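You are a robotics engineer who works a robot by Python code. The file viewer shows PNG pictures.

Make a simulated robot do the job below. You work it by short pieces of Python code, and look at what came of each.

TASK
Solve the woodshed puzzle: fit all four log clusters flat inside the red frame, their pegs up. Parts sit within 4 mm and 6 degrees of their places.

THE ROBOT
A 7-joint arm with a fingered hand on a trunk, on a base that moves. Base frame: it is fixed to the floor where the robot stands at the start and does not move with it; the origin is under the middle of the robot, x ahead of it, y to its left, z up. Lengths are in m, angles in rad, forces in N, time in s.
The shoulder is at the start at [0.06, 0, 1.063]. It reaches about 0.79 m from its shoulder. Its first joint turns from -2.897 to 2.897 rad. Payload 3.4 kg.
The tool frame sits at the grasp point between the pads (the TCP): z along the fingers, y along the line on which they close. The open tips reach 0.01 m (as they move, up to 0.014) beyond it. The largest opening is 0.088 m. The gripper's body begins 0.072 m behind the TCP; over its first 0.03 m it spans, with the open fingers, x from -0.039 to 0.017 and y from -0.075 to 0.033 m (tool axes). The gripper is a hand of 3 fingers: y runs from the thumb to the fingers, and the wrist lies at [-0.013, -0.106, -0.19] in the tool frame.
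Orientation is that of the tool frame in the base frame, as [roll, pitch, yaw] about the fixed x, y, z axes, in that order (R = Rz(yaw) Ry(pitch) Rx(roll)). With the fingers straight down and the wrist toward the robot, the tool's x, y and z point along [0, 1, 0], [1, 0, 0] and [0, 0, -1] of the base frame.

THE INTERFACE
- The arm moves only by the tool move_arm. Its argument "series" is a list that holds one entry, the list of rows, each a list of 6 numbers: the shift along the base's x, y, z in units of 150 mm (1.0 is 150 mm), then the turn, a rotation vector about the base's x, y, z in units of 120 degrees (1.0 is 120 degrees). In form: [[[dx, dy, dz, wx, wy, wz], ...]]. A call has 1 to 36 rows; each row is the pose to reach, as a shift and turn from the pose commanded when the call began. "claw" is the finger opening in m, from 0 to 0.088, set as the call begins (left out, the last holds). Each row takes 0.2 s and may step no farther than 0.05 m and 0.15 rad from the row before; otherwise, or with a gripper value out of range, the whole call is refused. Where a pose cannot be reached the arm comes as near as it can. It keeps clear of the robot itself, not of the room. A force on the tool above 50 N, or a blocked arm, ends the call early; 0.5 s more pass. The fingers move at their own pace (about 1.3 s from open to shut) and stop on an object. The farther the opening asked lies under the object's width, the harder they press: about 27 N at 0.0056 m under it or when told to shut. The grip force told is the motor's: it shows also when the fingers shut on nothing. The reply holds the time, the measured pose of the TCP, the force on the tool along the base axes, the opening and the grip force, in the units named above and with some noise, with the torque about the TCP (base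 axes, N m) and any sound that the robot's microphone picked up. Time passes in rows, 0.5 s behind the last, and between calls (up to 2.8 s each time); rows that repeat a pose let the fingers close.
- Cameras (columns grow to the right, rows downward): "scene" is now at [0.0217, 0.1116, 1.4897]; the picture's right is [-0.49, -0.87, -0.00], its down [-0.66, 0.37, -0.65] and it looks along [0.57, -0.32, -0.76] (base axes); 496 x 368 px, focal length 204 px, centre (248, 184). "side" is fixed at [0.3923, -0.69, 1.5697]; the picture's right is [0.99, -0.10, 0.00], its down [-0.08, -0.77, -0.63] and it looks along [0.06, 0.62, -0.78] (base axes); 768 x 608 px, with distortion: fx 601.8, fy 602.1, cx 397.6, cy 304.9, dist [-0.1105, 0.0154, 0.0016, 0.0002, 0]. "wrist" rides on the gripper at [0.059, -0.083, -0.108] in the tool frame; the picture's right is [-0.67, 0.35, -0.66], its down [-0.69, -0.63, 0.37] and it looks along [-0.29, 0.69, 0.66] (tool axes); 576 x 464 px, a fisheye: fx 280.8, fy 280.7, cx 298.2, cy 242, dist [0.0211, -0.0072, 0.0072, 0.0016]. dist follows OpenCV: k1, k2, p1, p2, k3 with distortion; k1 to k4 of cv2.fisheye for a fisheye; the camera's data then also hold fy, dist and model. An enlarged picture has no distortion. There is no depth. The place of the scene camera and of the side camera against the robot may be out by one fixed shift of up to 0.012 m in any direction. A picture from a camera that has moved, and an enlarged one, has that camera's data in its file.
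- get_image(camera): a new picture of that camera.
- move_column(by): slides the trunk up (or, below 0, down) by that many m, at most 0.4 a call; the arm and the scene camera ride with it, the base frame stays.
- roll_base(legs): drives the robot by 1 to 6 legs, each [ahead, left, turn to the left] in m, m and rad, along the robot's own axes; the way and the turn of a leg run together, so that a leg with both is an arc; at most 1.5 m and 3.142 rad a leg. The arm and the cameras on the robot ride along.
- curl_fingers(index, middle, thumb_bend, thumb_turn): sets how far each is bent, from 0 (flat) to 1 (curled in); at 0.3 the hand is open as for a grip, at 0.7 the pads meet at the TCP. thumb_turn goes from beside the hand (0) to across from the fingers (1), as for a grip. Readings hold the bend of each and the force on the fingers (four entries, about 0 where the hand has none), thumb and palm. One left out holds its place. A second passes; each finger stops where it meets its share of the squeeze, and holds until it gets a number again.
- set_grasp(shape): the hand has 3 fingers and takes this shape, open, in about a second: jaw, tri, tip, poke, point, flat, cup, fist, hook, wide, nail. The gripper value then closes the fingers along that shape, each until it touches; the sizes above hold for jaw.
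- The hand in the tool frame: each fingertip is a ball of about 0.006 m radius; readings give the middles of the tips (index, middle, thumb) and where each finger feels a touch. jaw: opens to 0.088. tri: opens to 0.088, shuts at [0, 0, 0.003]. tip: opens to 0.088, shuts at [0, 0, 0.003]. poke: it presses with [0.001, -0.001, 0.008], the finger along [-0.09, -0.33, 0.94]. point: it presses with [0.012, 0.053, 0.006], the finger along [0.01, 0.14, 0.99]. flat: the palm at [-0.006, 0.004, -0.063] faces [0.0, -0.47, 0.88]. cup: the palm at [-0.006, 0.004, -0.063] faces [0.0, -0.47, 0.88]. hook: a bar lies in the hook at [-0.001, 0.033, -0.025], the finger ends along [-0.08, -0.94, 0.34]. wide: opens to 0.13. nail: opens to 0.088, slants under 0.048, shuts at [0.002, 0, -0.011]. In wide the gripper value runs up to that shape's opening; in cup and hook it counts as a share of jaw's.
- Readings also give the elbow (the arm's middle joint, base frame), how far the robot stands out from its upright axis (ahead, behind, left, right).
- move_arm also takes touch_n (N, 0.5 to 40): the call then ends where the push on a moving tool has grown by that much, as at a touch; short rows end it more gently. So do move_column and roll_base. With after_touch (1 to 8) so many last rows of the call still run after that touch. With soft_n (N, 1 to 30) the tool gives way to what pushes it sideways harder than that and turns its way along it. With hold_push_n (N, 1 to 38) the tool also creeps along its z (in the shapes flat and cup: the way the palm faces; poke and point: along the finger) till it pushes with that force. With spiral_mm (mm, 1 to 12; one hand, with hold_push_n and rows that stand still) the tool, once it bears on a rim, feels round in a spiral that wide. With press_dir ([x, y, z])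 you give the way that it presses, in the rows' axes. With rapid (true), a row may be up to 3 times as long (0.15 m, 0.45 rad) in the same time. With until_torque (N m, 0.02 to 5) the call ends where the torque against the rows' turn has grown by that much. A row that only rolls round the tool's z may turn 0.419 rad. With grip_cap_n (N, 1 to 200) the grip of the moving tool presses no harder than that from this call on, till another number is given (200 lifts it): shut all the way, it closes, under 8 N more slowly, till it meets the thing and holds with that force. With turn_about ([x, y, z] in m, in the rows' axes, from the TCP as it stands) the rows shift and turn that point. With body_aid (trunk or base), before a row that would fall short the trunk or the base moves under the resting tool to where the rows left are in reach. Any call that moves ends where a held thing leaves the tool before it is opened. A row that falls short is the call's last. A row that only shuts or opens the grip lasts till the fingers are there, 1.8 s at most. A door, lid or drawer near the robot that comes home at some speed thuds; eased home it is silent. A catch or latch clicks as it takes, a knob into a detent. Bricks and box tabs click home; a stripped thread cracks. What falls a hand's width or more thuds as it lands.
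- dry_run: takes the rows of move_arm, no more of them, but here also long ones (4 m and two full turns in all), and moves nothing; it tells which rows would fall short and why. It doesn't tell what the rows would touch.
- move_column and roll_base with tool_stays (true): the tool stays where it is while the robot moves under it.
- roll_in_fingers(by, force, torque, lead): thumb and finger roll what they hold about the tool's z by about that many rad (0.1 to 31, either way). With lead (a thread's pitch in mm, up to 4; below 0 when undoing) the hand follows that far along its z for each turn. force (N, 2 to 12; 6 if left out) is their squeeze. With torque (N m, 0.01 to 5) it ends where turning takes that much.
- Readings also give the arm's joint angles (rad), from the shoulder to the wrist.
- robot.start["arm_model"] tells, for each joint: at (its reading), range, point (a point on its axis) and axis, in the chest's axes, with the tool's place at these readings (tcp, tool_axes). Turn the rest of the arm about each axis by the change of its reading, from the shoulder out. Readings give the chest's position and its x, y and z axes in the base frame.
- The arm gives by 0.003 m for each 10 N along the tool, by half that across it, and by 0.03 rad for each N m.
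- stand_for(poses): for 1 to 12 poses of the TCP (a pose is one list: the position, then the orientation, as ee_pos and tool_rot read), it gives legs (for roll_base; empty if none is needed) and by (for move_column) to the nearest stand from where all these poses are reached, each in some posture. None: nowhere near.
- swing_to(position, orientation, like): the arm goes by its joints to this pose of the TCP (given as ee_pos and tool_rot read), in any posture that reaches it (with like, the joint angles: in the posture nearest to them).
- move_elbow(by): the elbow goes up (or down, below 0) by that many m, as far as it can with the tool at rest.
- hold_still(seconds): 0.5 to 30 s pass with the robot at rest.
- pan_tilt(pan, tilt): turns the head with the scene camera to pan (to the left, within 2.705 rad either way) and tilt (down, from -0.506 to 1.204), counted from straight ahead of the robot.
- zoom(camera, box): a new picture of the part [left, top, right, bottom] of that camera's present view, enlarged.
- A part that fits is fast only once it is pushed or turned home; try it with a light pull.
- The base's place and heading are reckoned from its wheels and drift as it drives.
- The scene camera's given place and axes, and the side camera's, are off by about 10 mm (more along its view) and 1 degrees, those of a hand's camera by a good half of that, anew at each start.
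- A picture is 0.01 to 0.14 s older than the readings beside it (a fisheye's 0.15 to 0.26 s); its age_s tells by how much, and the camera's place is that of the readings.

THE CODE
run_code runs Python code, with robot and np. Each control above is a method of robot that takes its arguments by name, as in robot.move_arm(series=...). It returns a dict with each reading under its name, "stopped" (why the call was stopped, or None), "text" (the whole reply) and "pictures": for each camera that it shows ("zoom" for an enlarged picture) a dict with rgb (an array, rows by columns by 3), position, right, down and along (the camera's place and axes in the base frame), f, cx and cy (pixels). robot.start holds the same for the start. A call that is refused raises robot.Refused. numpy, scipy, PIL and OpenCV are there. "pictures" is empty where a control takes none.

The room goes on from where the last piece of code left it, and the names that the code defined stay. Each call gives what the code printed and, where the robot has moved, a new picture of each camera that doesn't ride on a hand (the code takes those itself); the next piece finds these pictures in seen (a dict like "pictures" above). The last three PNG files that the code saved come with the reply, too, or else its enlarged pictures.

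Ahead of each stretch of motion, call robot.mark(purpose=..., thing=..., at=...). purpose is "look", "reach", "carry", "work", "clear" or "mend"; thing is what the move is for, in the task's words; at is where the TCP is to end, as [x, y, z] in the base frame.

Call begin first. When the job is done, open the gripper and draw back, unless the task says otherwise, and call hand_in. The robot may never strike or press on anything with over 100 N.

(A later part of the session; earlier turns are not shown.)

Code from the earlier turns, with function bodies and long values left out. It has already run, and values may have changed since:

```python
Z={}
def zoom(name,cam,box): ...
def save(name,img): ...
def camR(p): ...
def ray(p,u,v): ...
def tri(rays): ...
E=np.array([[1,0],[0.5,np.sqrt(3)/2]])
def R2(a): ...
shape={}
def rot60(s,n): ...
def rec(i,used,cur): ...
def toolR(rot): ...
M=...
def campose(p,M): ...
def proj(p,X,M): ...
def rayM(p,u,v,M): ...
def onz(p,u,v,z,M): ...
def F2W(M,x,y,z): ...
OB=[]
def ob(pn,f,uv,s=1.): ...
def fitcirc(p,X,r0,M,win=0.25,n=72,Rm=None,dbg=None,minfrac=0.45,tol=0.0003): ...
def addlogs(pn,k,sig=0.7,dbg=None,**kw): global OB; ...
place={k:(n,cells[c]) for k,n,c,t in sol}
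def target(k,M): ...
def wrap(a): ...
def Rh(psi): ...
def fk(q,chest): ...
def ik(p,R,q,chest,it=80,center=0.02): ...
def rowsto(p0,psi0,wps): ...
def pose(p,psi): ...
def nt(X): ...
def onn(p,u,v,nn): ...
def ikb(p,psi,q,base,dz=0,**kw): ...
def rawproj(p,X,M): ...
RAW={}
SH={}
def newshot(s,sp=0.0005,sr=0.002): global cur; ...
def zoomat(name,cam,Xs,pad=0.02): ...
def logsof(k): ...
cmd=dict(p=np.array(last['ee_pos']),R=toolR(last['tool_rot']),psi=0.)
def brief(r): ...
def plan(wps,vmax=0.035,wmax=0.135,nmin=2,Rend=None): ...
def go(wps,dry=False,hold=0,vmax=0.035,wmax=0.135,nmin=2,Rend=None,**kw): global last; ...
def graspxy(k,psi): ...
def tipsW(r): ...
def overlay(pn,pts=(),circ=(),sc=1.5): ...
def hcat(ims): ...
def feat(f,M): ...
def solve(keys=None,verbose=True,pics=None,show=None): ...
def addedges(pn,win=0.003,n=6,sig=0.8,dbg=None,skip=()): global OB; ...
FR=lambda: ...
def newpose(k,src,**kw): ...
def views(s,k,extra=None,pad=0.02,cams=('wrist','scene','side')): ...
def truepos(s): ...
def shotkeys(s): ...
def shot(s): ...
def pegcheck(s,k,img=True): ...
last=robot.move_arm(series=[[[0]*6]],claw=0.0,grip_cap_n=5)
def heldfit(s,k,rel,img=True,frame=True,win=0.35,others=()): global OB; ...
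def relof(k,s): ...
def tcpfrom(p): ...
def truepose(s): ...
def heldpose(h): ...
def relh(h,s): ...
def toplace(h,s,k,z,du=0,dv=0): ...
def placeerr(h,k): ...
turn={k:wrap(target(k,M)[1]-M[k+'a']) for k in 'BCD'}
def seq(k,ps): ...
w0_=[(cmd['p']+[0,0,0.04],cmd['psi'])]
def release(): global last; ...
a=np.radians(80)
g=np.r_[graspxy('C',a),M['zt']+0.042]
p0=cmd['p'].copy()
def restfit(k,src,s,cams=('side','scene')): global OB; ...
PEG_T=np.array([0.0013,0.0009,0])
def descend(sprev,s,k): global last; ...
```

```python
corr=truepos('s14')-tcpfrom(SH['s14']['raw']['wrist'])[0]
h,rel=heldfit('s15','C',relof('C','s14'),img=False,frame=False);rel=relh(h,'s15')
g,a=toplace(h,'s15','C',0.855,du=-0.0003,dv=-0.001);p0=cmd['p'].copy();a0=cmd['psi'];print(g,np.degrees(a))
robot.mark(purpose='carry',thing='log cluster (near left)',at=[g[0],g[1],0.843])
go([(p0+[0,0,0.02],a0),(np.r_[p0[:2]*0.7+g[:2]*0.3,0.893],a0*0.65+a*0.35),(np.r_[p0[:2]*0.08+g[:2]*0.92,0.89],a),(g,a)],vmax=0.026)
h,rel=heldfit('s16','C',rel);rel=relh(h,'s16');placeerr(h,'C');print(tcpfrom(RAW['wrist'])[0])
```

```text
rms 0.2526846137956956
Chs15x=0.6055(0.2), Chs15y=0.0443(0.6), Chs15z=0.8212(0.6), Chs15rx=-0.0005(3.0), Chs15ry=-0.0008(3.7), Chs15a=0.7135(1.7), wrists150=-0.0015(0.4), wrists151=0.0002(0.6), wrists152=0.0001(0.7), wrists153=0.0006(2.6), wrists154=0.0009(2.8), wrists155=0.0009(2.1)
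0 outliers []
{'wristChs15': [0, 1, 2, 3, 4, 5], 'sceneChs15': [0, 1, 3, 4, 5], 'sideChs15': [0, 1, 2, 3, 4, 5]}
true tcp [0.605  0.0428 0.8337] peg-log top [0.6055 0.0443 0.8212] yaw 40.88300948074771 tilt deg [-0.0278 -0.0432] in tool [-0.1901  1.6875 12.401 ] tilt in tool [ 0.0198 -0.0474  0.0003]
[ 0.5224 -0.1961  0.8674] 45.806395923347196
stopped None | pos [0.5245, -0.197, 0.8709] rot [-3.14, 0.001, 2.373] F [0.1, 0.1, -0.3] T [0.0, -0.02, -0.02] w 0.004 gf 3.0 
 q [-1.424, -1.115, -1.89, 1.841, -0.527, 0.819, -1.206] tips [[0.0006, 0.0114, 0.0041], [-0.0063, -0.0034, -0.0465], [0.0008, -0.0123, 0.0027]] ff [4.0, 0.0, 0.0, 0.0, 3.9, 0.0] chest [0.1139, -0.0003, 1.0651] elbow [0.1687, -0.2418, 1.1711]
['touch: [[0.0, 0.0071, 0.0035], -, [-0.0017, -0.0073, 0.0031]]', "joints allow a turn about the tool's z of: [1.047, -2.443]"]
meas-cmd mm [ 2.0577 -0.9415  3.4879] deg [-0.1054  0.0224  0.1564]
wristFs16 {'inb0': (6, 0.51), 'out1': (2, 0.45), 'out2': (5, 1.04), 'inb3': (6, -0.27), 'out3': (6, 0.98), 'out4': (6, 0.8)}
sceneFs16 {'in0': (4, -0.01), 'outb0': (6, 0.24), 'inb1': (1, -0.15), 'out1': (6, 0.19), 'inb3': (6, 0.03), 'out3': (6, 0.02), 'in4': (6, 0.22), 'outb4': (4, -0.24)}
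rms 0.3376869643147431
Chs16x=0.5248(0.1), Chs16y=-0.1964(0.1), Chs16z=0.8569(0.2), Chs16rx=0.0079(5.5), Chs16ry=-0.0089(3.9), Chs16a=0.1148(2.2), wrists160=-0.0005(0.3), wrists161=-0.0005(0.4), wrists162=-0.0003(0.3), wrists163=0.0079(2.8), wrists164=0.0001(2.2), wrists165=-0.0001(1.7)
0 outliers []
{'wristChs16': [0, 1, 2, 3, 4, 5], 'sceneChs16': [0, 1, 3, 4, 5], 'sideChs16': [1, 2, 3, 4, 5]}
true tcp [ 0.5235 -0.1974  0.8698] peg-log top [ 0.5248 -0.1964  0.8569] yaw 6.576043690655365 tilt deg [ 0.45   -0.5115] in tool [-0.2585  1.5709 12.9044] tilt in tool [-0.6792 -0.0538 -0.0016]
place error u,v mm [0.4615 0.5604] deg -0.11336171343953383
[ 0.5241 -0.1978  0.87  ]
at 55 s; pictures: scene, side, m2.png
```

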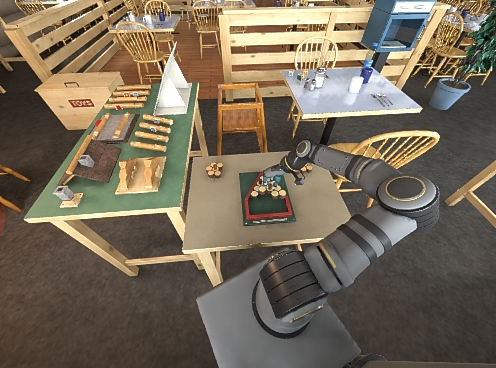

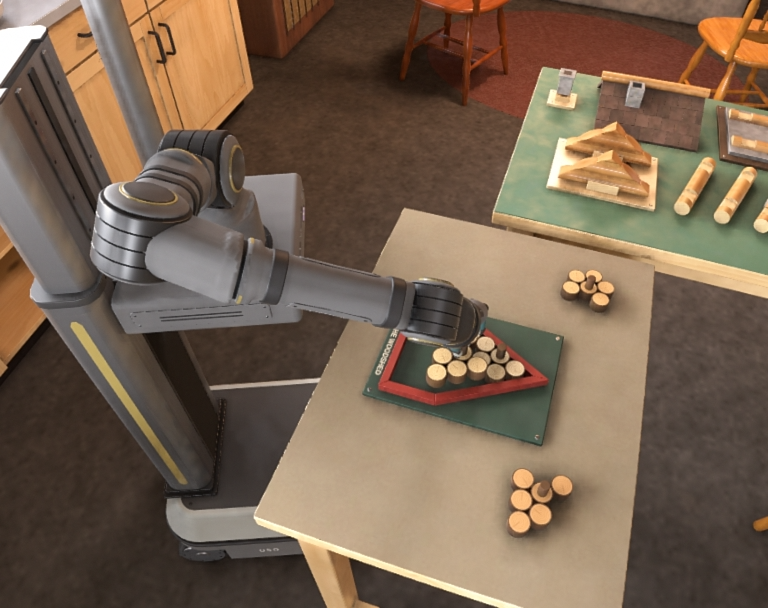

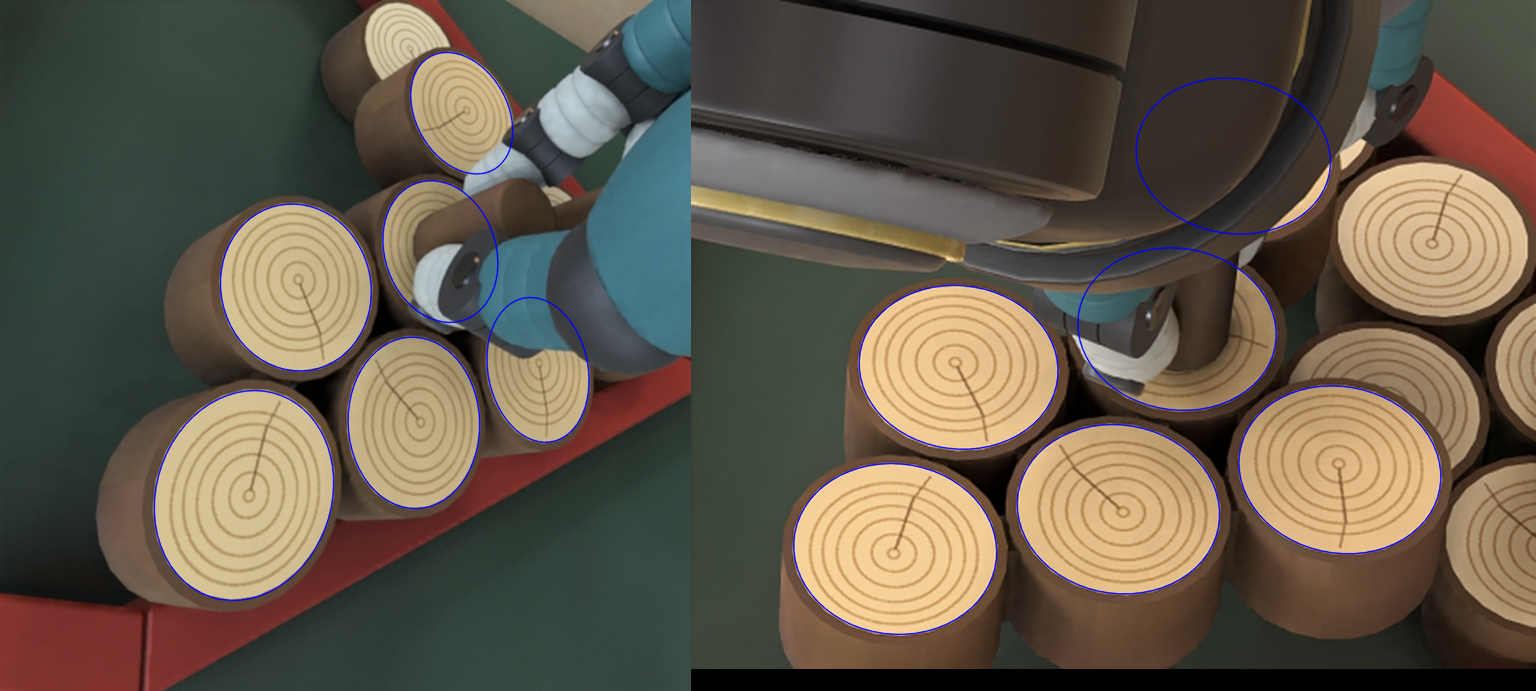

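```python
RL=0.01462
def cells_uv(k,du,dv,da=0):
    n,(x,y)=place[k];c=np.array([x*M['d']+du,M['w']-2*M['d']+y*M['d']+dv])
    return c+(shape[k]@E*M['d'])@R2(n*np.pi/3+da).T
def uv_of(h): return np.array([R2(M['fa']).T@(feat(('hlog',h,i),M)[:2]-[M['fx'],M['fy']]) for i in range(6)])
def clear(P,others):
    V=np.array([(-M['w'],0),(-M['w'],M['he']),(0,M['ha']),(M['w'],M['he']),(M['w'],0)]);c=[]
    for i in range(5):
        d=V[(i+1)%5]-V[i];d/=np.linalg.norm(d);c.append(((P-V[i])@[d[1],-d[0]]).min()-RL)
    for o in others: c.append(np.linalg.norm(P[:,None]-o[None],axis=2).min()-2*RL)
    return np.array(c)
def cmap(k,others):
    print('dv\\du',np.arange(-2,2.1,0.5))
    for dv in np.arange(3,-3.1,-0.5): print(dv,np.round([clear(cells_uv(k,du/1e3,dv/1e3),others).min()*1000 for du in np.arange(-2,2.1,0.5)],1))
print(clear(uv_of('Ap13'),[])*1000);cmap('C',[uv_of('Ap13')])
g1,a=toplace(h,'s16','C',0.851,du=-0.0005,dv=-0.001);g2,_=toplace(h,'s16','C',0.834,du=-0.0005,dv=-0.001)
go([(g1,a),(g2,a)],vmax=0.004,touch_n=2.5)
corr=truepos('s16')-tcpfrom(SH['s16']['raw']['wrist'])[0]
h,rel=heldfit('s17','C',rel);rel=relh(h,'s17');placeerr(h,'C');print(tcpfrom(RAW['wrist'])[0])
```

```text
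[15.8552 -0.1453 -0.1228 45.9093 80.7472]
dv\du [-2.  -1.5 -1.  -0.5  0.   0.5  1.   1.5  2. ]
3.0 [-1.2 -0.9 -0.7 -0.4 -0.6 -1.  -1.5 -1.9 -2.3]
2.5 [-1.2 -0.7 -0.2 -0.  -0.4 -0.8 -1.2 -1.7 -2.1]
2.0 [-1.2 -0.7 -0.2  0.3 -0.1 -0.5 -1.  -1.4 -1.8]
1.5 [-1.2 -0.7 -0.2  0.3  0.1 -0.3 -0.7 -1.2 -1.6]
1.0 [-1.2 -0.7 -0.2  0.3  0.4 -0.  -0.5 -0.9 -1.3]
0.5 [-1.2 -0.7 -0.2  0.3  0.6  0.2 -0.2 -0.7 -1.1]
0.0 [-1.2 -0.7 -0.2  0.3  0.8  0.4 -0.1 -0.6 -1.1]
-0.5 [-1.1 -0.6 -0.1  0.4  0.9  0.4 -0.1 -0.6 -1.1]
-1.0 [-1.1 -0.6 -0.1  0.4  0.9  0.4 -0.1 -0.6 -1.1]
-1.5 [-1.  -0.5 -0.   0.5  0.9  0.4 -0.1 -0.6 -1.1]
-2.0 [-0.9 -0.5  0.   0.5  0.9  0.4 -0.1 -0.6 -1.1]
-2.5 [-0.9 -0.4  0.1  0.6  0.9  0.4 -0.1 -0.6 -1.1]
-3.0 [-0.8 -0.3  0.2  0.7  0.9  0.4 -0.1 -0.6 -1.1]
stopped None | pos [0.5225, -0.1957, 0.8467] rot [-3.14, 0.001, 2.373] F [0.2, 0.1, -0.4] T [0.01, -0.03, 0.0] w 0.004 gf 3.3 
 q [-1.442, -1.152, -1.941, 1.848, -0.559, 0.773, -1.218] tips [[0.0006, 0.0114, 0.0041], [-0.0063, -0.0034, -0.0465], [0.0008, -0.0123, 0.0027]] ff [3.9, 0.0, 0.0, 0.1, 4.0, 0.0] chest [0.1139, -0.0003, 1.0651] elbow [0.1754, -0.2438, 1.1575]
['touch: [[0.0006, 0.0077, 0.0037], -, [-0.0008, -0.0065, 0.003]]', "joints allow a turn about the tool's z of: [1.047, -2.443]"]
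meas-cmd mm [ 0.018   0.1947 -0.1961] deg [-0.1054  0.0223  0.0431]
wristFs17 {'out2': (4, -0.03), 'inb3': (6, 1.39), 'out3': (6, -0.88), 'inb4': (2, 1.39), 'out4': (4, -1.76)}
sceneFs17 {'in0': (5, -0.14), 'outb0': (6, 0.29), 'inb1': (1, -0.29), 'out1': (6, 0.31), 'out2': (2, 0.03), 'inb3': (5, 0.08), 'out3': (6, -0.03), 'in4': (6, 0.31), 'outb4': (4, -0.34)}
rms 0.23785987101808714
Chs17x=0.5231(0.1), Chs17y=-0.1951(0.1), Chs17z=0.8332(0.2), Chs17rx=0.0025(5.6), Chs17ry=-0.0086(4.0), Chs17a=0.1143(2.2), wrists170=-0.0019(0.4), wrists171=0.0002(0.4), wrists172=0.0006(0.3), wrists173=0.0002(2.6), wrists174=0.0006(2.6), wrists175=0.0011(2.0)
0 outliers []
{'wristChs17': [0, 1, 2, 3, 4, 5], 'sceneChs17': [0, 1, 3, 4, 5], 'sideChs17': [1, 2, 3, 4, 5]}
true tcp [ 0.5218 -0.196   0.8461] peg-log top [ 0.5231 -0.1951  0.8332] yaw 6.551173938010269 tilt deg [ 0.1431 -0.4944] in tool [-0.2604  1.612  12.8883] tilt in tool [-0.4468 -0.2556  0.0009]
place error u,v mm [-0.0461 -1.5905] deg -0.13823146608463446
[ 0.5237 -0.1963  0.8456]
at 57 s; pictures: scene, side, m2.png
```

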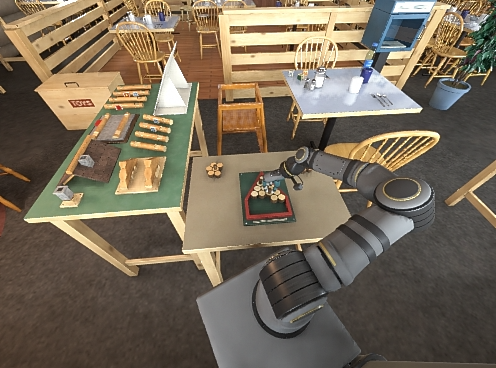

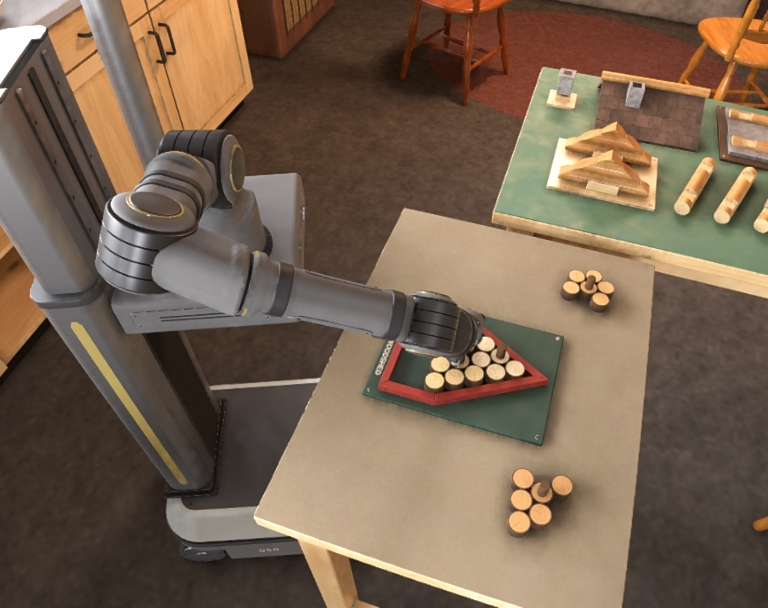

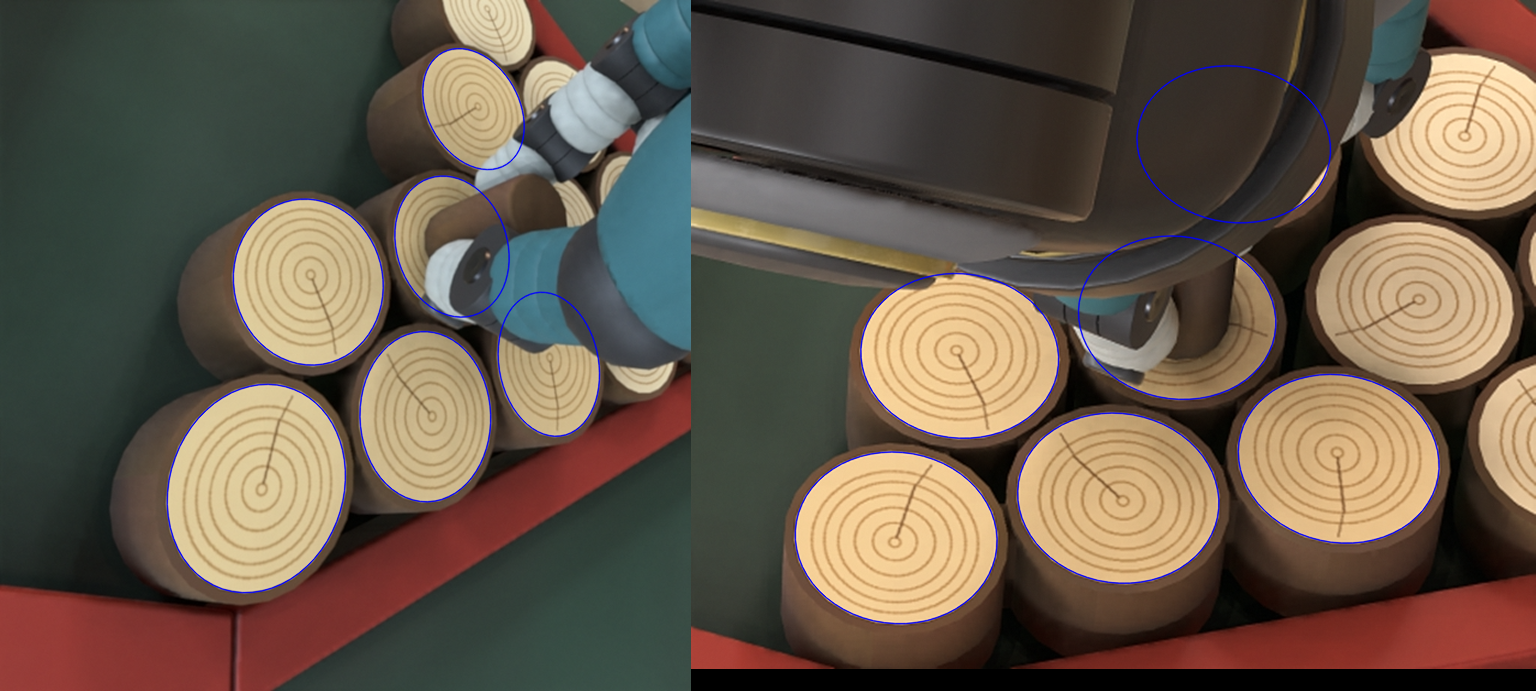

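```python
g1,a=toplace(h,'s17','C',0.8318,du=-0.0002,dv=0.0014);g2,_=toplace(h,'s17','C',0.8291,du=-0.0002,dv=0.0016)
go([(g1,a),(g2,a)],vmax=0.002)
corr=truepos('s17')-tcpfrom(SH['s17']['raw']['wrist'])[0]
h,rel=heldfit('s18','C',rel);rel=relh(h,'s18');placeerr(h,'C');print(tcpfrom(RAW['wrist'])[0])
```

```text
stopped None | pos [0.5258, -0.1964, 0.8411] rot [-3.14, 0.001, 2.373] F [1.6, -0.1, 1.5] T [0.0, -0.01, -0.02] w 0.0051 gf 3.1 
 q [-1.457, -1.164, -1.95, 1.834, -0.564, 0.77, -1.22] tips [[0.0006, 0.0114, 0.0041], [-0.0063, -0.0029, -0.045], [0.0008, -0.0123, 0.0027]] ff [4.4, 0.1, 0.0, 0.0, 3.9, 0.0] chest [0.1139, -0.0003, 1.0652] elbow [0.1796, -0.2467, 1.159]
['touch: [[-0.0004, 0.0074, 0.0044], -, [0.0005, -0.007, 0.003]]', "joints allow a turn about the tool's z of: [1.047, -2.443]"]
meas-cmd mm [ 1.0547  0.7398 -0.889 ] deg [-0.1054  0.0222 -0.0951]
wristFs18 {'inb0': (5, 0.1), 'out2': (6, -0.26), 'inb3': (6, 0.86), 'out3': (6, -0.23), 'out4': (4, 1.68)}
sceneFs18 {'in0': (4, 0.02), 'outb0': (6, 0.2), 'inb1': (1, -0.15), 'out1': (6, 0.24), 'out2': (2, 0.1), 'inb3': (5, 0.0), 'out3': (6, 0.04), 'in4': (6, 0.24), 'outb4': (4, -0.31)}
rms 0.21277695003518343
Chs18x=0.5263(0.1), Chs18y=-0.1960(0.1), Chs18z=0.8293(0.2), Chs18rx=0.0010(6.1), Chs18ry=0.0019(4.2), Chs18a=0.1139(2.2), wrists180=-0.0010(0.4), wrists181=-0.0005(0.4), wrists182=0.0002(0.3), wrists183=0.0005(2.6), wrists184=0.0002(2.5), wrists185=0.0005(1.8)
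0 outliers []
{'wristChs18': [0, 1, 2, 3, 4, 5], 'sceneChs18': [0, 1, 3, 4, 5], 'sideChs18': [1, 2, 3, 4, 5]}
true tcp [ 0.525  -0.1967  0.8416] peg-log top [ 0.5263 -0.196   0.8293] yaw 6.525261464742125 tilt deg [0.0583 0.1085] in tool [-0.3561  1.4212 12.3358] tilt in tool [ 0.0335  0.1185 -0.0001]
place error u,v mm [-0.474   1.7565] deg -0.1641439393527909
[ 0.5261 -0.1964  0.8415]
at 58 s; pictures: scene, side, m2.png
```

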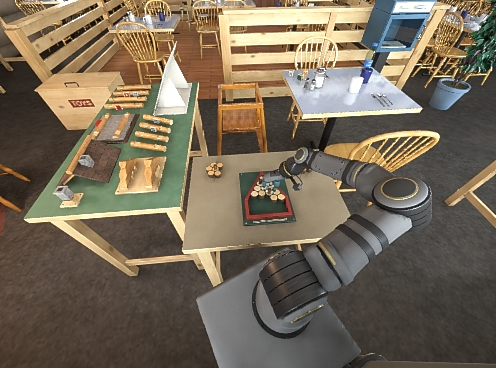

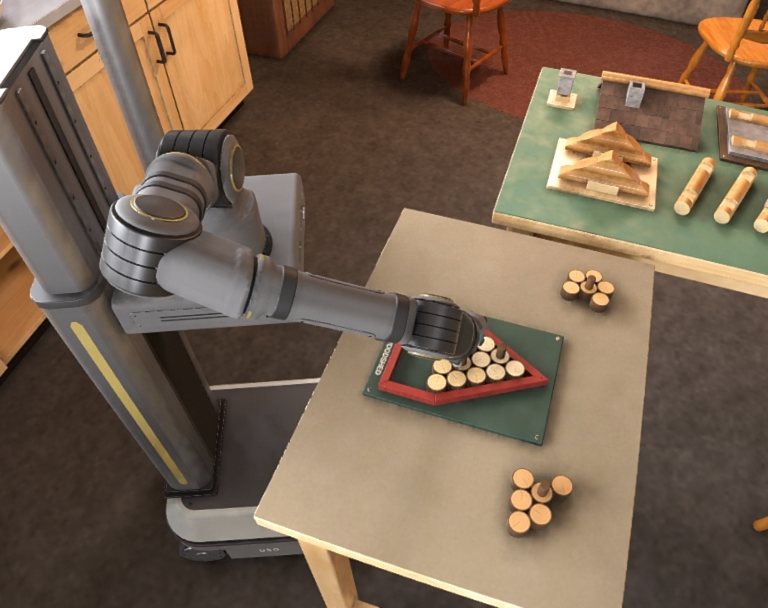

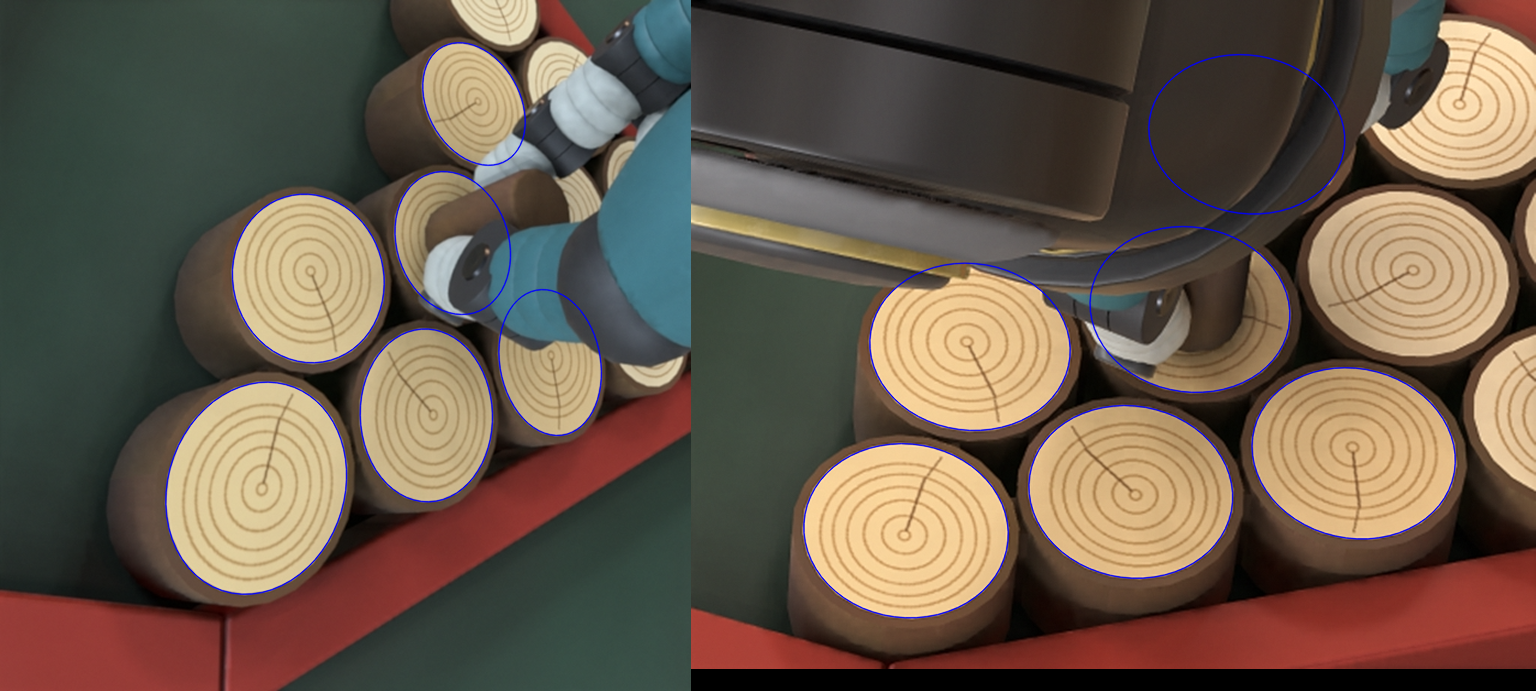

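```python
cmd['p']=truepos('s18');p0=cmd['p'].copy();a0=cmd['psi']
a=np.radians(22);g=np.r_[graspxy('B',a),M['zt']+0.042]
w=[(p0+[0,0,0.03],a0-0.02),(np.r_[(p0[:2]+g[:2])/2,0.89],(a0+a)/2),(np.r_[g[:2]+[-0.003,0.009],0.877],a),(g,a)]
tx=robot.dry_run(series=[rowsto(p0,a0,w+seq('B',22)[1:]+seq('D',50))])['text'];print(tx)
if tx.startswith('every'):
    robot.mark(purpose='clear',thing='log cluster (near left)',at=(p0+[0,0,0.03]).tolist())
    release()
    robot.mark(purpose='reach',thing='log cluster (far right)',at=g.tolist())
    go(w)
    e=pegcheck('s19','B');print(tcpfrom(RAW['wrist'])[0])
    restfit('Ap19','Ap13','s19');restfit('Cp19','Chs18','s19')
```

```text
every row is in reach
fingertips at the last pose, as now bent (base frame): [[0.497, -0.13, 0.881], [0.497, -0.114, 0.93], [0.508, -0.109, 0.882]]
stopped None | pos [0.5268, -0.1966, 0.841] rot [-3.14, 0.001, 2.373] F [-0.3, -0.3, 0.2] T [0.01, 0.02, -0.01] w 0.0294 gf 0.1 
 q [-1.457, -1.164, -1.951, 1.834, -0.565, 0.768, -1.22] tips [[0.0005, 0.0218, 0.0042], [-0.0072, -0.0028, -0.0401], [-0.0004, -0.0226, 0.0023]] ff [0.1, 0.1, 0.0, 0.1, 0.0, 0.0] chest [0.1139, -0.0003, 1.0651] elbow [0.1796, -0.2467, 1.159]
['mean force: [0.02, -0.09, 0.8]', "joints allow a turn about the tool's z of: [1.047, -2.443]"]
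stopped None | pos [0.6012, -0.4066, 0.8611] rot [-3.135, -0.003, 1.953] F [-0.3, -0.1, 0.2] T [0.0, -0.04, 0.0] w 0.0294 gf 0.1 
 q [-1.913, -1.445, -2.026, 0.602, -0.51, 1.166, -1.246] tips [[0.0005, 0.0218, 0.0042], [-0.0072, -0.0028, -0.0401], [-0.0004, -0.0226, 0.0023]] ff [0.0, 0.0, 0.1, 0.0, 0.1, 0.0] chest [0.1142, -0.0003, 1.0633] elbow [0.2913, -0.2347, 1.0817]
["joints allow a turn about the tool's z of: [0.873, 0.0]"]
meas-cmd mm [-0.8643 -1.4331 -2.2186] deg [ 0.0182  0.4146 -0.1008]
wristBs19 B [(0, 13.28, 1.0, [1.8, -1.6]), (1, 13.31, 0.81, [2.0, -1.6]), (2, 13.28, 0.65, [1.9, -1.6]), (3, 13.28, 1.0, [1.8, -1.6]), (4, 13.29, 0.74, [1.9, -1.7]), (5, 13.28, 1.0, [1.8, -1.7])]
sceneBs19 B [(0, 13.26, 1.0, [0.4, -0.1]), (1, 13.22, 1.0, [0.3, 0.1]), (2, 13.26, 0.81, [0.3, -0.0]), (3, 13.27, 0.99, [0.4, -0.0]), (4, 13.23, 0.88, [0.3, 0.0]), (5, 13.24, 1.0, [0.3, 0.0])]
sideBs19 B [(1, 13.16, 0.56, [0.1, -0.1]), (3, 13.16, 0.5, [-0.0, -0.1]), (4, 13.23, 1.0, [-0.0, 0.0]), (5, 13.23, 1.0, [-0.0, 0.0])]
true [ 0.5995 -0.4049  0.8618] peg in tool [-0.0039  3.2872 40.4584]
[ 0.6011 -0.4064  0.8621]
Ap19 {'side': [0, 1, 2, 3, 4, 5], 'scene': [0, 1, 2, 3, 4, 5]} place error u,v mm [0.0158 1.954 ] deg -0.03490746137068864
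Cp19 {'side': [0, 1, 2, 3, 4, 5], 'scene': [0, 1, 2, 3, 4, 5]} place error u,v mm [-0.2625  1.574 ] deg -0.5414131686584347
at 62 s; pictures: scene, side, m2.png
```

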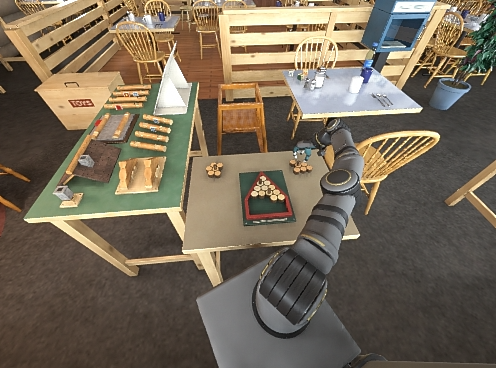

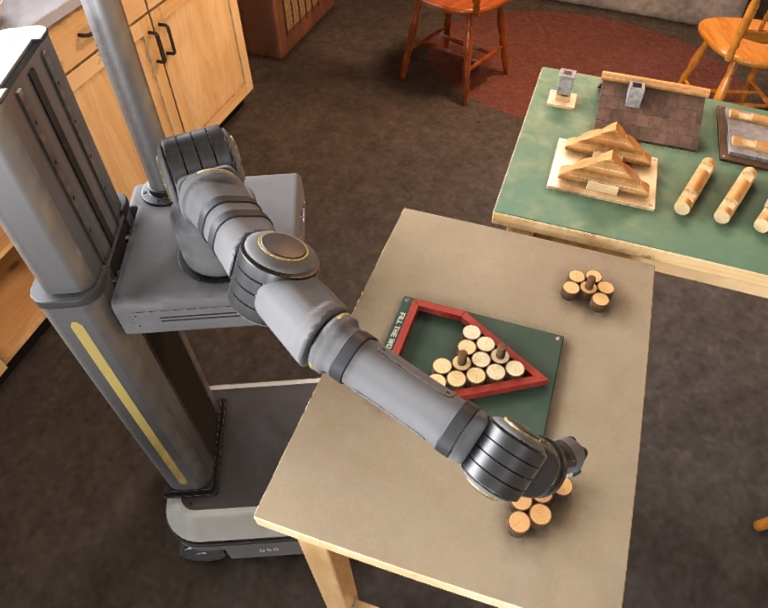

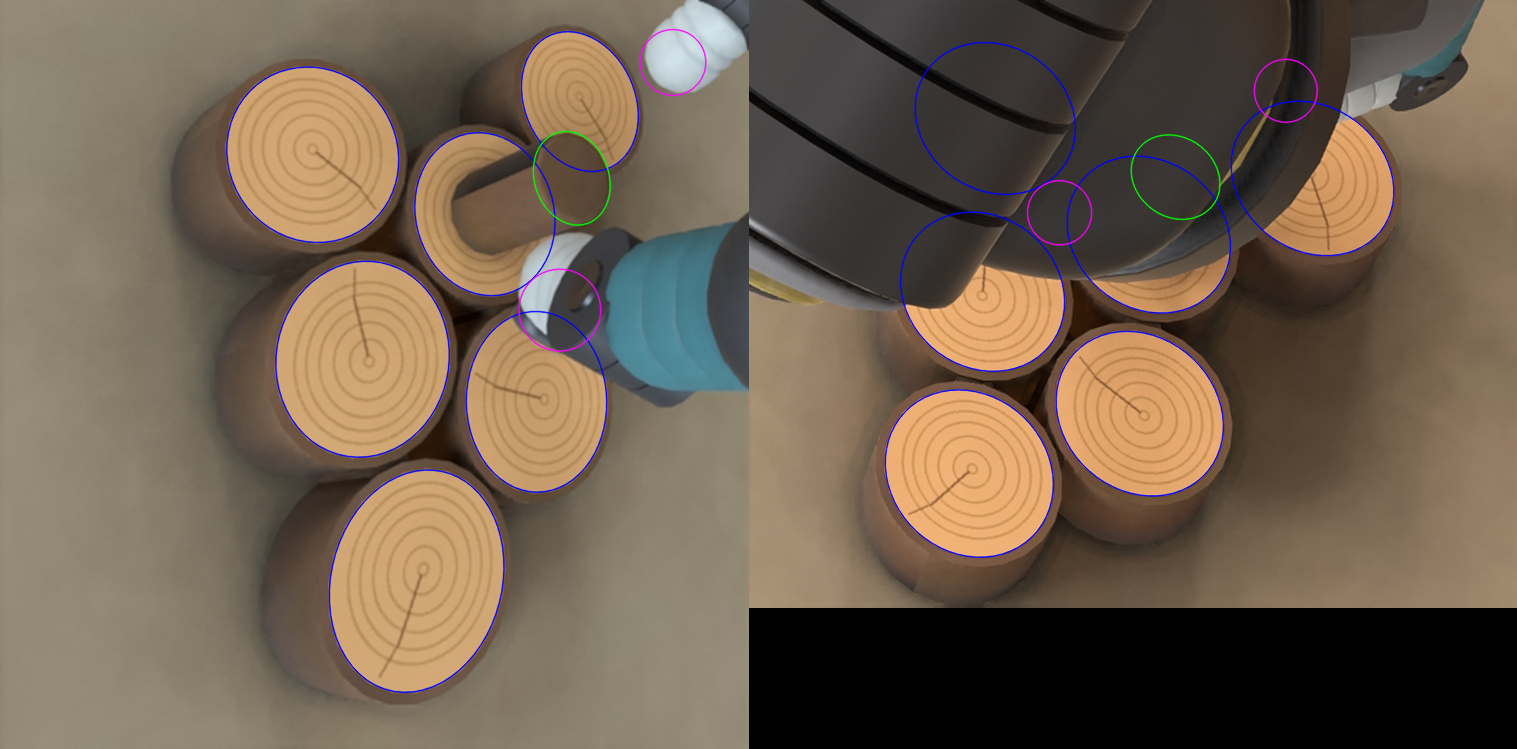

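```python
def descend(sprev,s,k,a=None):
    global last
    p_,R_=truepose(sprev);cmd['p']=p_.copy();a=cmd['psi'] if a is None else a
    g=np.r_[np.array([M[k+'x'],M[k+'y']])-(Rh(a)@PEG_T)[:2],M['zt']+0.014]
    w=[(np.r_[g[:2],g[2]+0.016],a),(g,a)]
    tx=robot.dry_run(series=[plan(w,0.008)[0]])['text']
    if not tx.startswith('every'): print(tx);return False
    go(w,vmax=0.008)
    e=pegcheck(s,k)
    if abs(e[0]-PEG_T[0])<0.0013 and abs(e[1]-PEG_T[1])<0.003 and 0.011<e[2]<0.017:
        last=robot.move_arm(series=[[[0]*6]],claw=0.0,grip_cap_n=6);brief(last);return True
    print('NOT CLOSED');return False
robot.mark(purpose='reach',thing='log cluster (far right)',at=[M['Bx'],M['By'],0.835])
ok=descend('s19','s20','B',np.radians(18))
```

```text
stopped None | pos [0.6065, -0.4036, 0.8355] rot [-3.138, -0.003, 1.884] F [-0.4, -0.5, 0.5] T [0.02, -0.02, 0.03] w 0.0294 gf 0.1 
 q [-1.895, -1.47, -2.046, 0.667, -0.525, 1.056, -1.185] tips [[0.0005, 0.0218, 0.0042], [-0.0072, -0.0028, -0.0401], [-0.0004, -0.0226, 0.0023]] ff [0.0, 0.0, 0.0, 0.0, 0.0, 0.0] chest [0.1143, -0.0003, 1.0633] elbow [0.2847, -0.239, 1.0744]
["joints allow a turn about the tool's z of: [0.698, 0.0]"]
meas-cmd mm [4.5425 1.5389 0.1814] deg [ 0.1     0.2488 -0.0544]
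wristBs20 B [(0, 13.23, 1.0, [-0.0, -1.0]), (1, 13.24, 0.62, [-0.1, -0.9]), (2, 13.47, 0.53, [0.0, -1.2]), (3, 13.22, 0.96, [0.0, -0.9]), (4, 13.16, 0.67, [-0.1, -0.9]), (5, 13.21, 1.0, [0.0, -0.8])]
sceneBs20 B [(0, 13.25, 0.99, [0.4, -0.1]), (1, 13.22, 0.83, [0.2, 0.0]), (2, 13.21, 0.65, [0.3, 0.0]), (3, 13.27, 0.97, [0.3, -0.1]), (4, 13.34, 0.53, [0.4, 0.0]), (5, 13.23, 1.0, [0.3, -0.0])]
sideBs20 B [(1, 13.03, 0.46, [0.1, -0.2]), (4, 13.23, 1.0, [-0.0, 0.0]), (5, 13.23, 1.0, [-0.0, 0.0])]
true [ 0.6053 -0.4033  0.836 ] peg in tool [ 0.5398 -2.8628 14.7196]
NOT CLOSED
at 64 s; pictures: scene, side, m2.png
```

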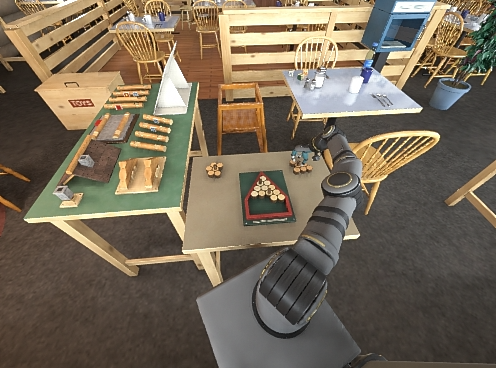

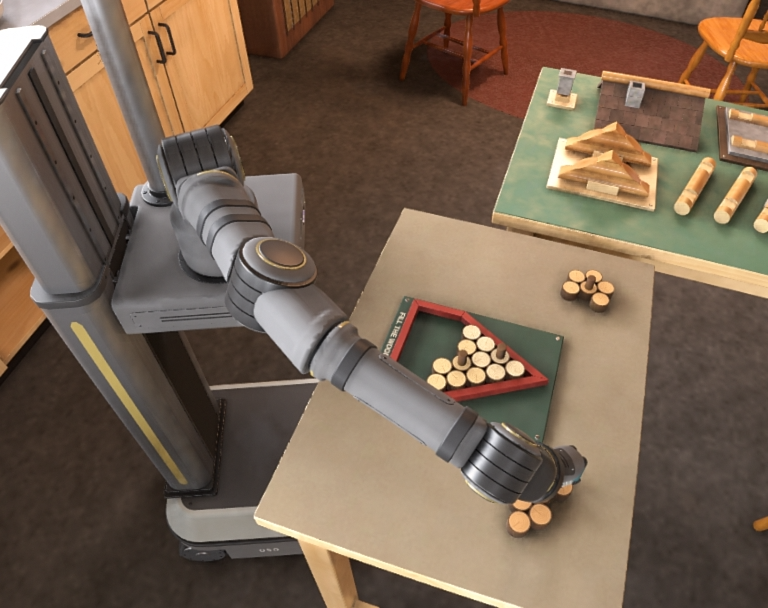

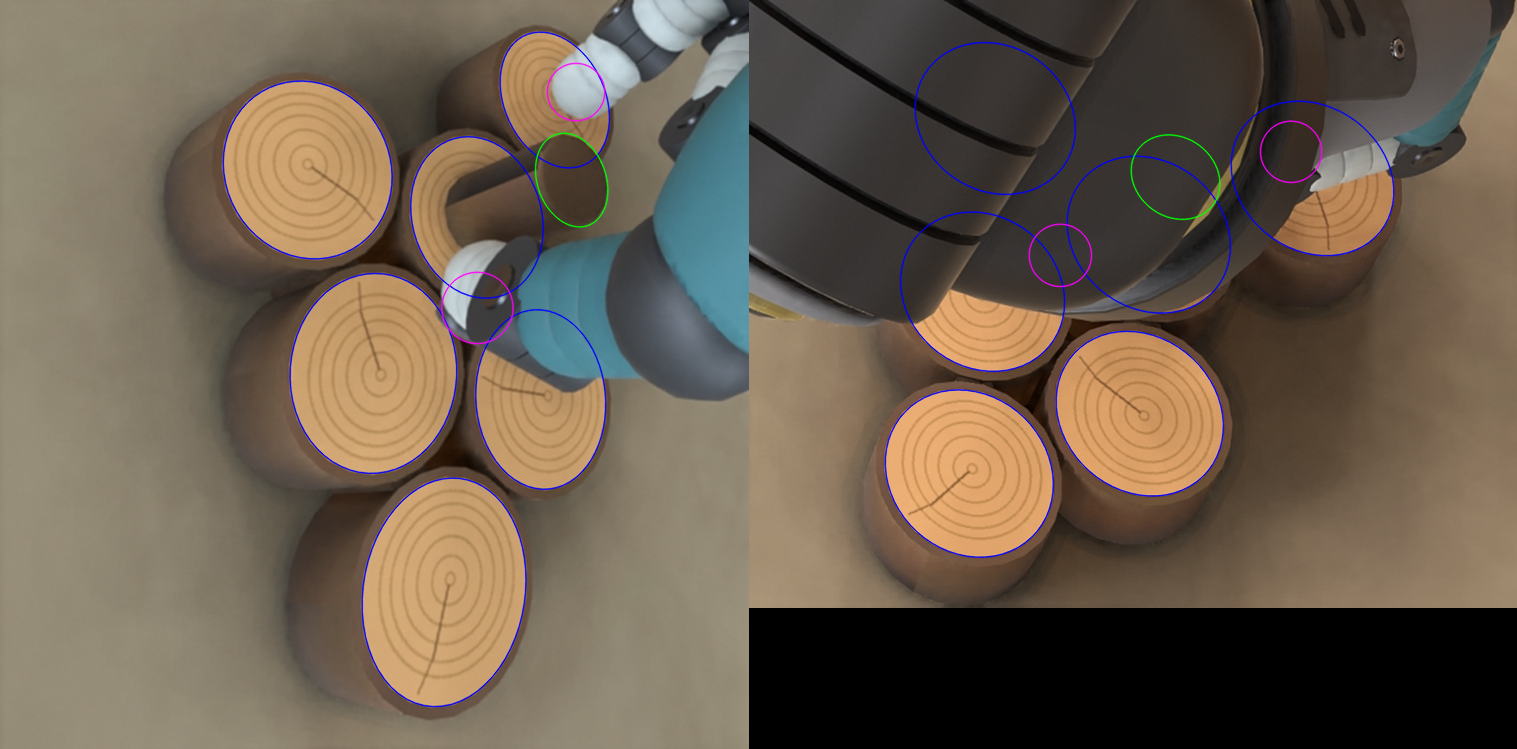

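```python
last=robot.move_arm(series=[[[0]*6]],claw=0.0,grip_cap_n=6);brief(last)
corr=truepos('s20')-tcpfrom(SH['s20']['raw']['wrist'])[0]
r0=relof('B','s20');r0[0][1]=0.0005
h,rel=heldfit('s21','B',r0,frame=False);rel=relh(h,'s21')
cmap('B',[uv_of('Ap19'),uv_of('Cp19')])
```

```text
stopped None | pos [0.6061, -0.4039, 0.8351] rot [-3.138, -0.003, 1.884] F [0.2, 0.6, 0.7] T [-0.01, 0.0, 0.0] w 0.0099 gf 6.4 
 q [-1.894, -1.471, -2.046, 0.667, -0.525, 1.056, -1.187] tips [[0.0007, 0.008, 0.0049], [-0.0066, -0.0027, -0.0434], [-0.0006, -0.014, 0.0019]] ff [5.6, 0.0, 0.0, 0.1, 5.6, 0.0] chest [0.1143, -0.0003, 1.0633] elbow [0.2847, -0.239, 1.0744]
['mean force: [-0.09, 0.07, 0.09]', 'touch: [[0.0006, 0.0052, 0.0041], -, [0.0006, -0.009, 0.0023]]', "joints allow a turn about the tool's z of: [0.698, 0.0]"]
rms 0.20869852578788428
Bhs21x=0.6037(0.3), Bhs21y=-0.4024(0.3), Bhs21z=0.8216(0.9), Bhs21rx=0.0041(5.8), Bhs21ry=-0.0032(5.6), Bhs21a=0.2553(3.1), wrists210=-0.0002(0.4), wrists211=0.0008(0.5), wrists212=0.0002(0.9), wrists213=0.0011(2.8), wrists214=-0.0002(2.7), wrists215=-0.0010(2.5)
0 outliers []
{'wristBhs21': [0, 1, 2, 3, 4, 5], 'sceneBhs21': [0, 1, 2, 3, 4, 5], 'sideBhs21': [4, 5]}
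true tcp [ 0.605  -0.4038  0.8355] peg-log top [ 0.6037 -0.4024  0.8216] yaw 14.627714737873687 tilt deg [ 0.235  -0.1817] in tool [ 1.658  -0.7946 13.9353] tilt in tool [-0.2453  0.1676 -0.0011]
dv\du [-2.  -1.5 -1.  -0.5  0.   0.5  1.   1.5  2. ]
3.0 [-1.3 -1.1 -0.9 -0.8 -1.1 -1.4 -1.6 -1.8 -2.1]
2.5 [-0.9 -0.7 -0.4 -0.4 -0.7 -0.9 -1.2 -1.4 -1.7]
2.0 [-0.5 -0.2  0.   0.  -0.2 -0.5 -0.8 -1.3 -1.8]
1.5 [-0.   0.2  0.4  0.4  0.2 -0.3 -0.8 -1.3 -1.8]
1.0 [ 0.4  0.6  0.9  0.7  0.2 -0.3 -0.8 -1.3 -1.8]
0.5 [ 0.9  1.1  1.3  0.8  0.3 -0.2 -0.7 -1.2 -1.7]
0.0 [ 0.9  0.9  0.9  0.8  0.3 -0.2 -0.7 -1.2 -1.7]
-0.5 [ 0.4  0.4  0.4  0.4  0.3 -0.2 -0.7 -1.2 -1.7]
-1.0 [-0.1 -0.1 -0.1 -0.1 -0.1 -0.2 -0.7 -1.2 -1.7]
-1.5 [-0.6 -0.6 -0.6 -0.6 -0.6 -0.6 -0.6 -1.1 -1.6]
-2.0 [-1.1 -1.1 -1.1 -1.1 -1.1 -1.1 -1.1 -1.1 -1.5]
-2.5 [-1.6 -1.6 -1.6 -1.6 -1.6 -1.6 -1.6 -1.6 -1.6]
-3.0 [-2.1 -2.1 -2.1 -2.1 -2.1 -2.1 -2.1 -2.1 -2.1]
at 65 s; pictures: scene, side, m2.png
```

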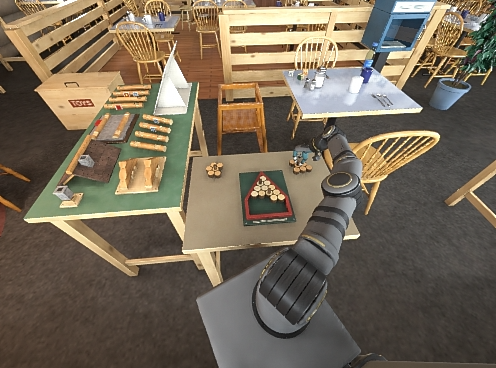

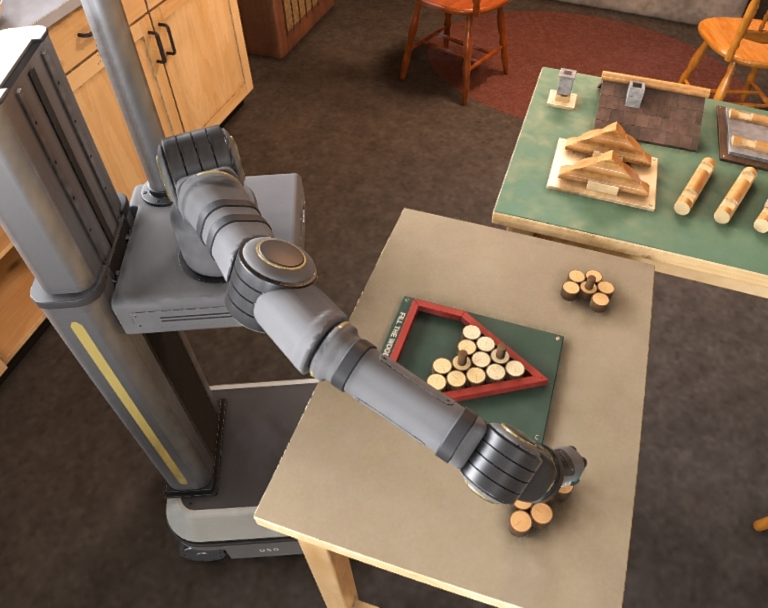

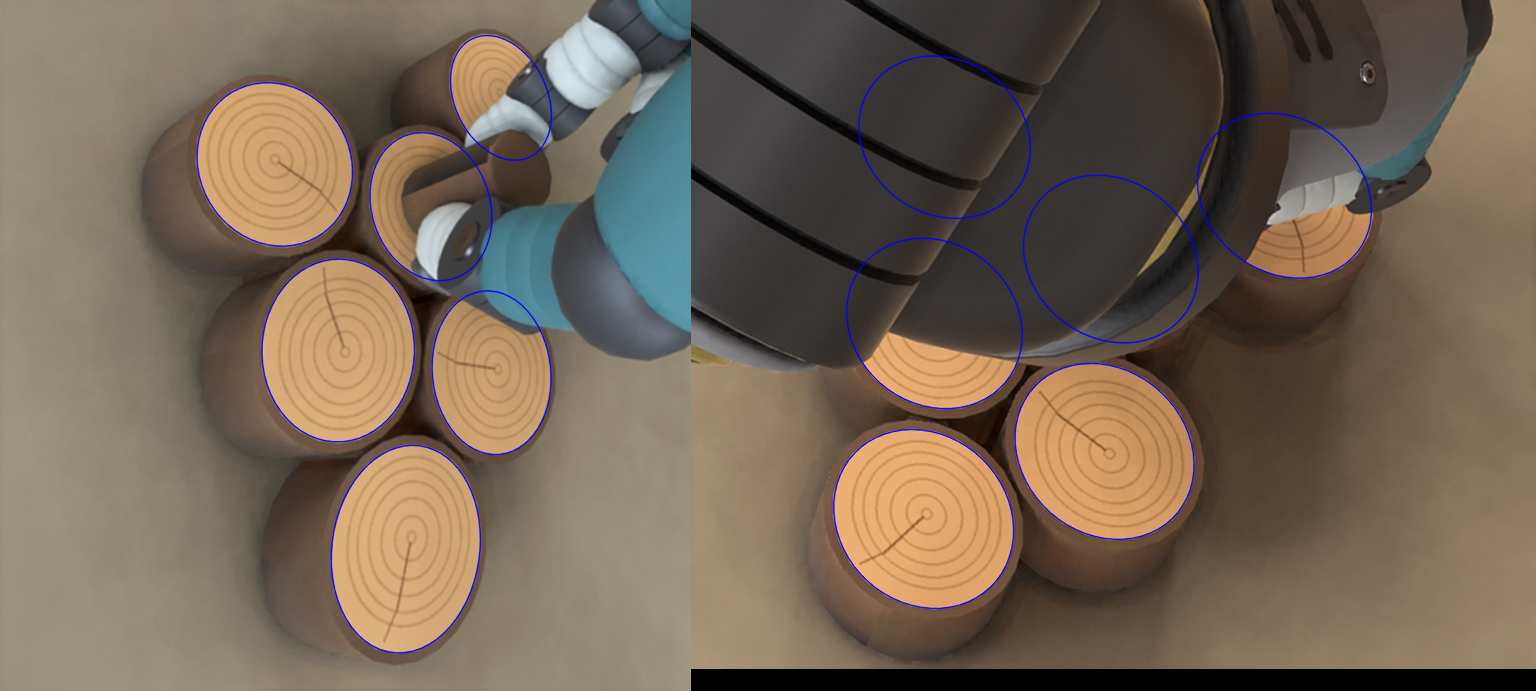

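```python
g,a=toplace(h,'s21','B',0.856,du=-0.0012,dv=0.0005);p0=cmd['p'].copy();a0=cmd['psi'];print(g,np.degrees(a))
robot.mark(purpose='carry',thing='log cluster (far right)',at=[g[0],g[1],0.843])
go([(p0+[-0.001,0.001,0.02],a0),(np.r_[p0[:2]*0.65+g[:2]*0.35,0.9],a0*0.55+a*0.45),(np.r_[p0[:2]*0.06+g[:2]*0.94,0.902],a),(np.r_[g[:2],0.89],a),(g,a)],vmax=0.026)
h,rel=heldfit('s22','B',rel,others=());rel=relh(h,'s22');placeerr(h,'B');print(tcpfrom(RAW['wrist'])[0])
print(clear(uv_of(h),[uv_of('Ap19'),uv_of('Cp19')])*1000)
```

```text
[ 0.4788 -0.1758  0.8699] 10.061690666221223
stopped None | pos [0.4797, -0.1753, 0.8717] rot [-3.139, -0.003, 1.746] F [-0.3, 0.4, 0.0] T [0.02, -0.03, 0.02] w 0.0081 gf 6.2 
 q [-1.173, -0.703, -1.885, 2.337, -0.452, 0.229, -0.67] tips [[0.0007, 0.008, 0.0049], [-0.007, -0.002, -0.0486], [0.0, -0.0135, 0.0028]] ff [5.9, 0.0, 0.0, 0.0, 5.9, 0.0] chest [0.1141, 0.0003, 1.0651] elbow [0.1358, -0.1721, 1.2582]
['touch: [[0.0011, 0.0052, 0.0044], -, [0.0013, -0.009, 0.0018]]', "joints allow a turn about the tool's z of: [0.524, -3.142]"]
meas-cmd mm [0.8635 0.5156 1.7717] deg [ 0.1433  0.1763 -0.023 ]
wristFs22 {'inb0': (5, -1.2), 'out0': (6, 1.39), 'out1': (4, 1.42), 'out2': (1, 0.1), 'out3': (4, -0.6), 'in4': (4, 0.87), 'outb4': (6, -0.81)}
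sceneFs22 {'in0': (6, -0.06), 'outb0': (6, 0.25), 'out1': (6, 0.29), 'out2': (3, 0.07), 'out3': (5, 0.02), 'in4': (4, 0.23), 'outb4': (4, -0.27)}
rms 0.1819223452558022
Bhs22x=0.4756(0.1), Bhs22y=-0.1741(0.1), Bhs22z=0.8573(0.1), Bhs22rx=0.0147(4.2), Bhs22ry=0.0007(4.0), Bhs22a=0.0949(1.9), wrists220=-0.0011(0.3), wrists221=0.0002(0.3), wrists222=-0.0005(0.3), wrists223=0.0003(1.7), wrists224=0.0000(1.7), wrists225=0.0000(1.7)
0 outliers []
{'wristBhs22': [0, 1, 2, 3, 4, 5], 'sceneBhs22': [0, 1, 2, 3, 5], 'sideBhs22': [0, 1, 2, 3, 4, 5]}
true tcp [ 0.4764 -0.1757  0.8713] peg-log top [ 0.4756 -0.1741  0.8573] yaw 5.437033475523567 tilt deg [0.8399 0.0395] in tool [ 1.7534 -0.4784 13.9736] tilt in tool [-0.1077  0.8339 -0.0012]
place error u,v mm [-0.5566 -1.5152] deg -1.252371928571346
[ 0.4775 -0.176   0.8718]
[59.7625 53.4857 28.5366  2.0413 -1.5899 24.3805  0.3421]
at 69 s; pictures: scene, side, m2.png
```

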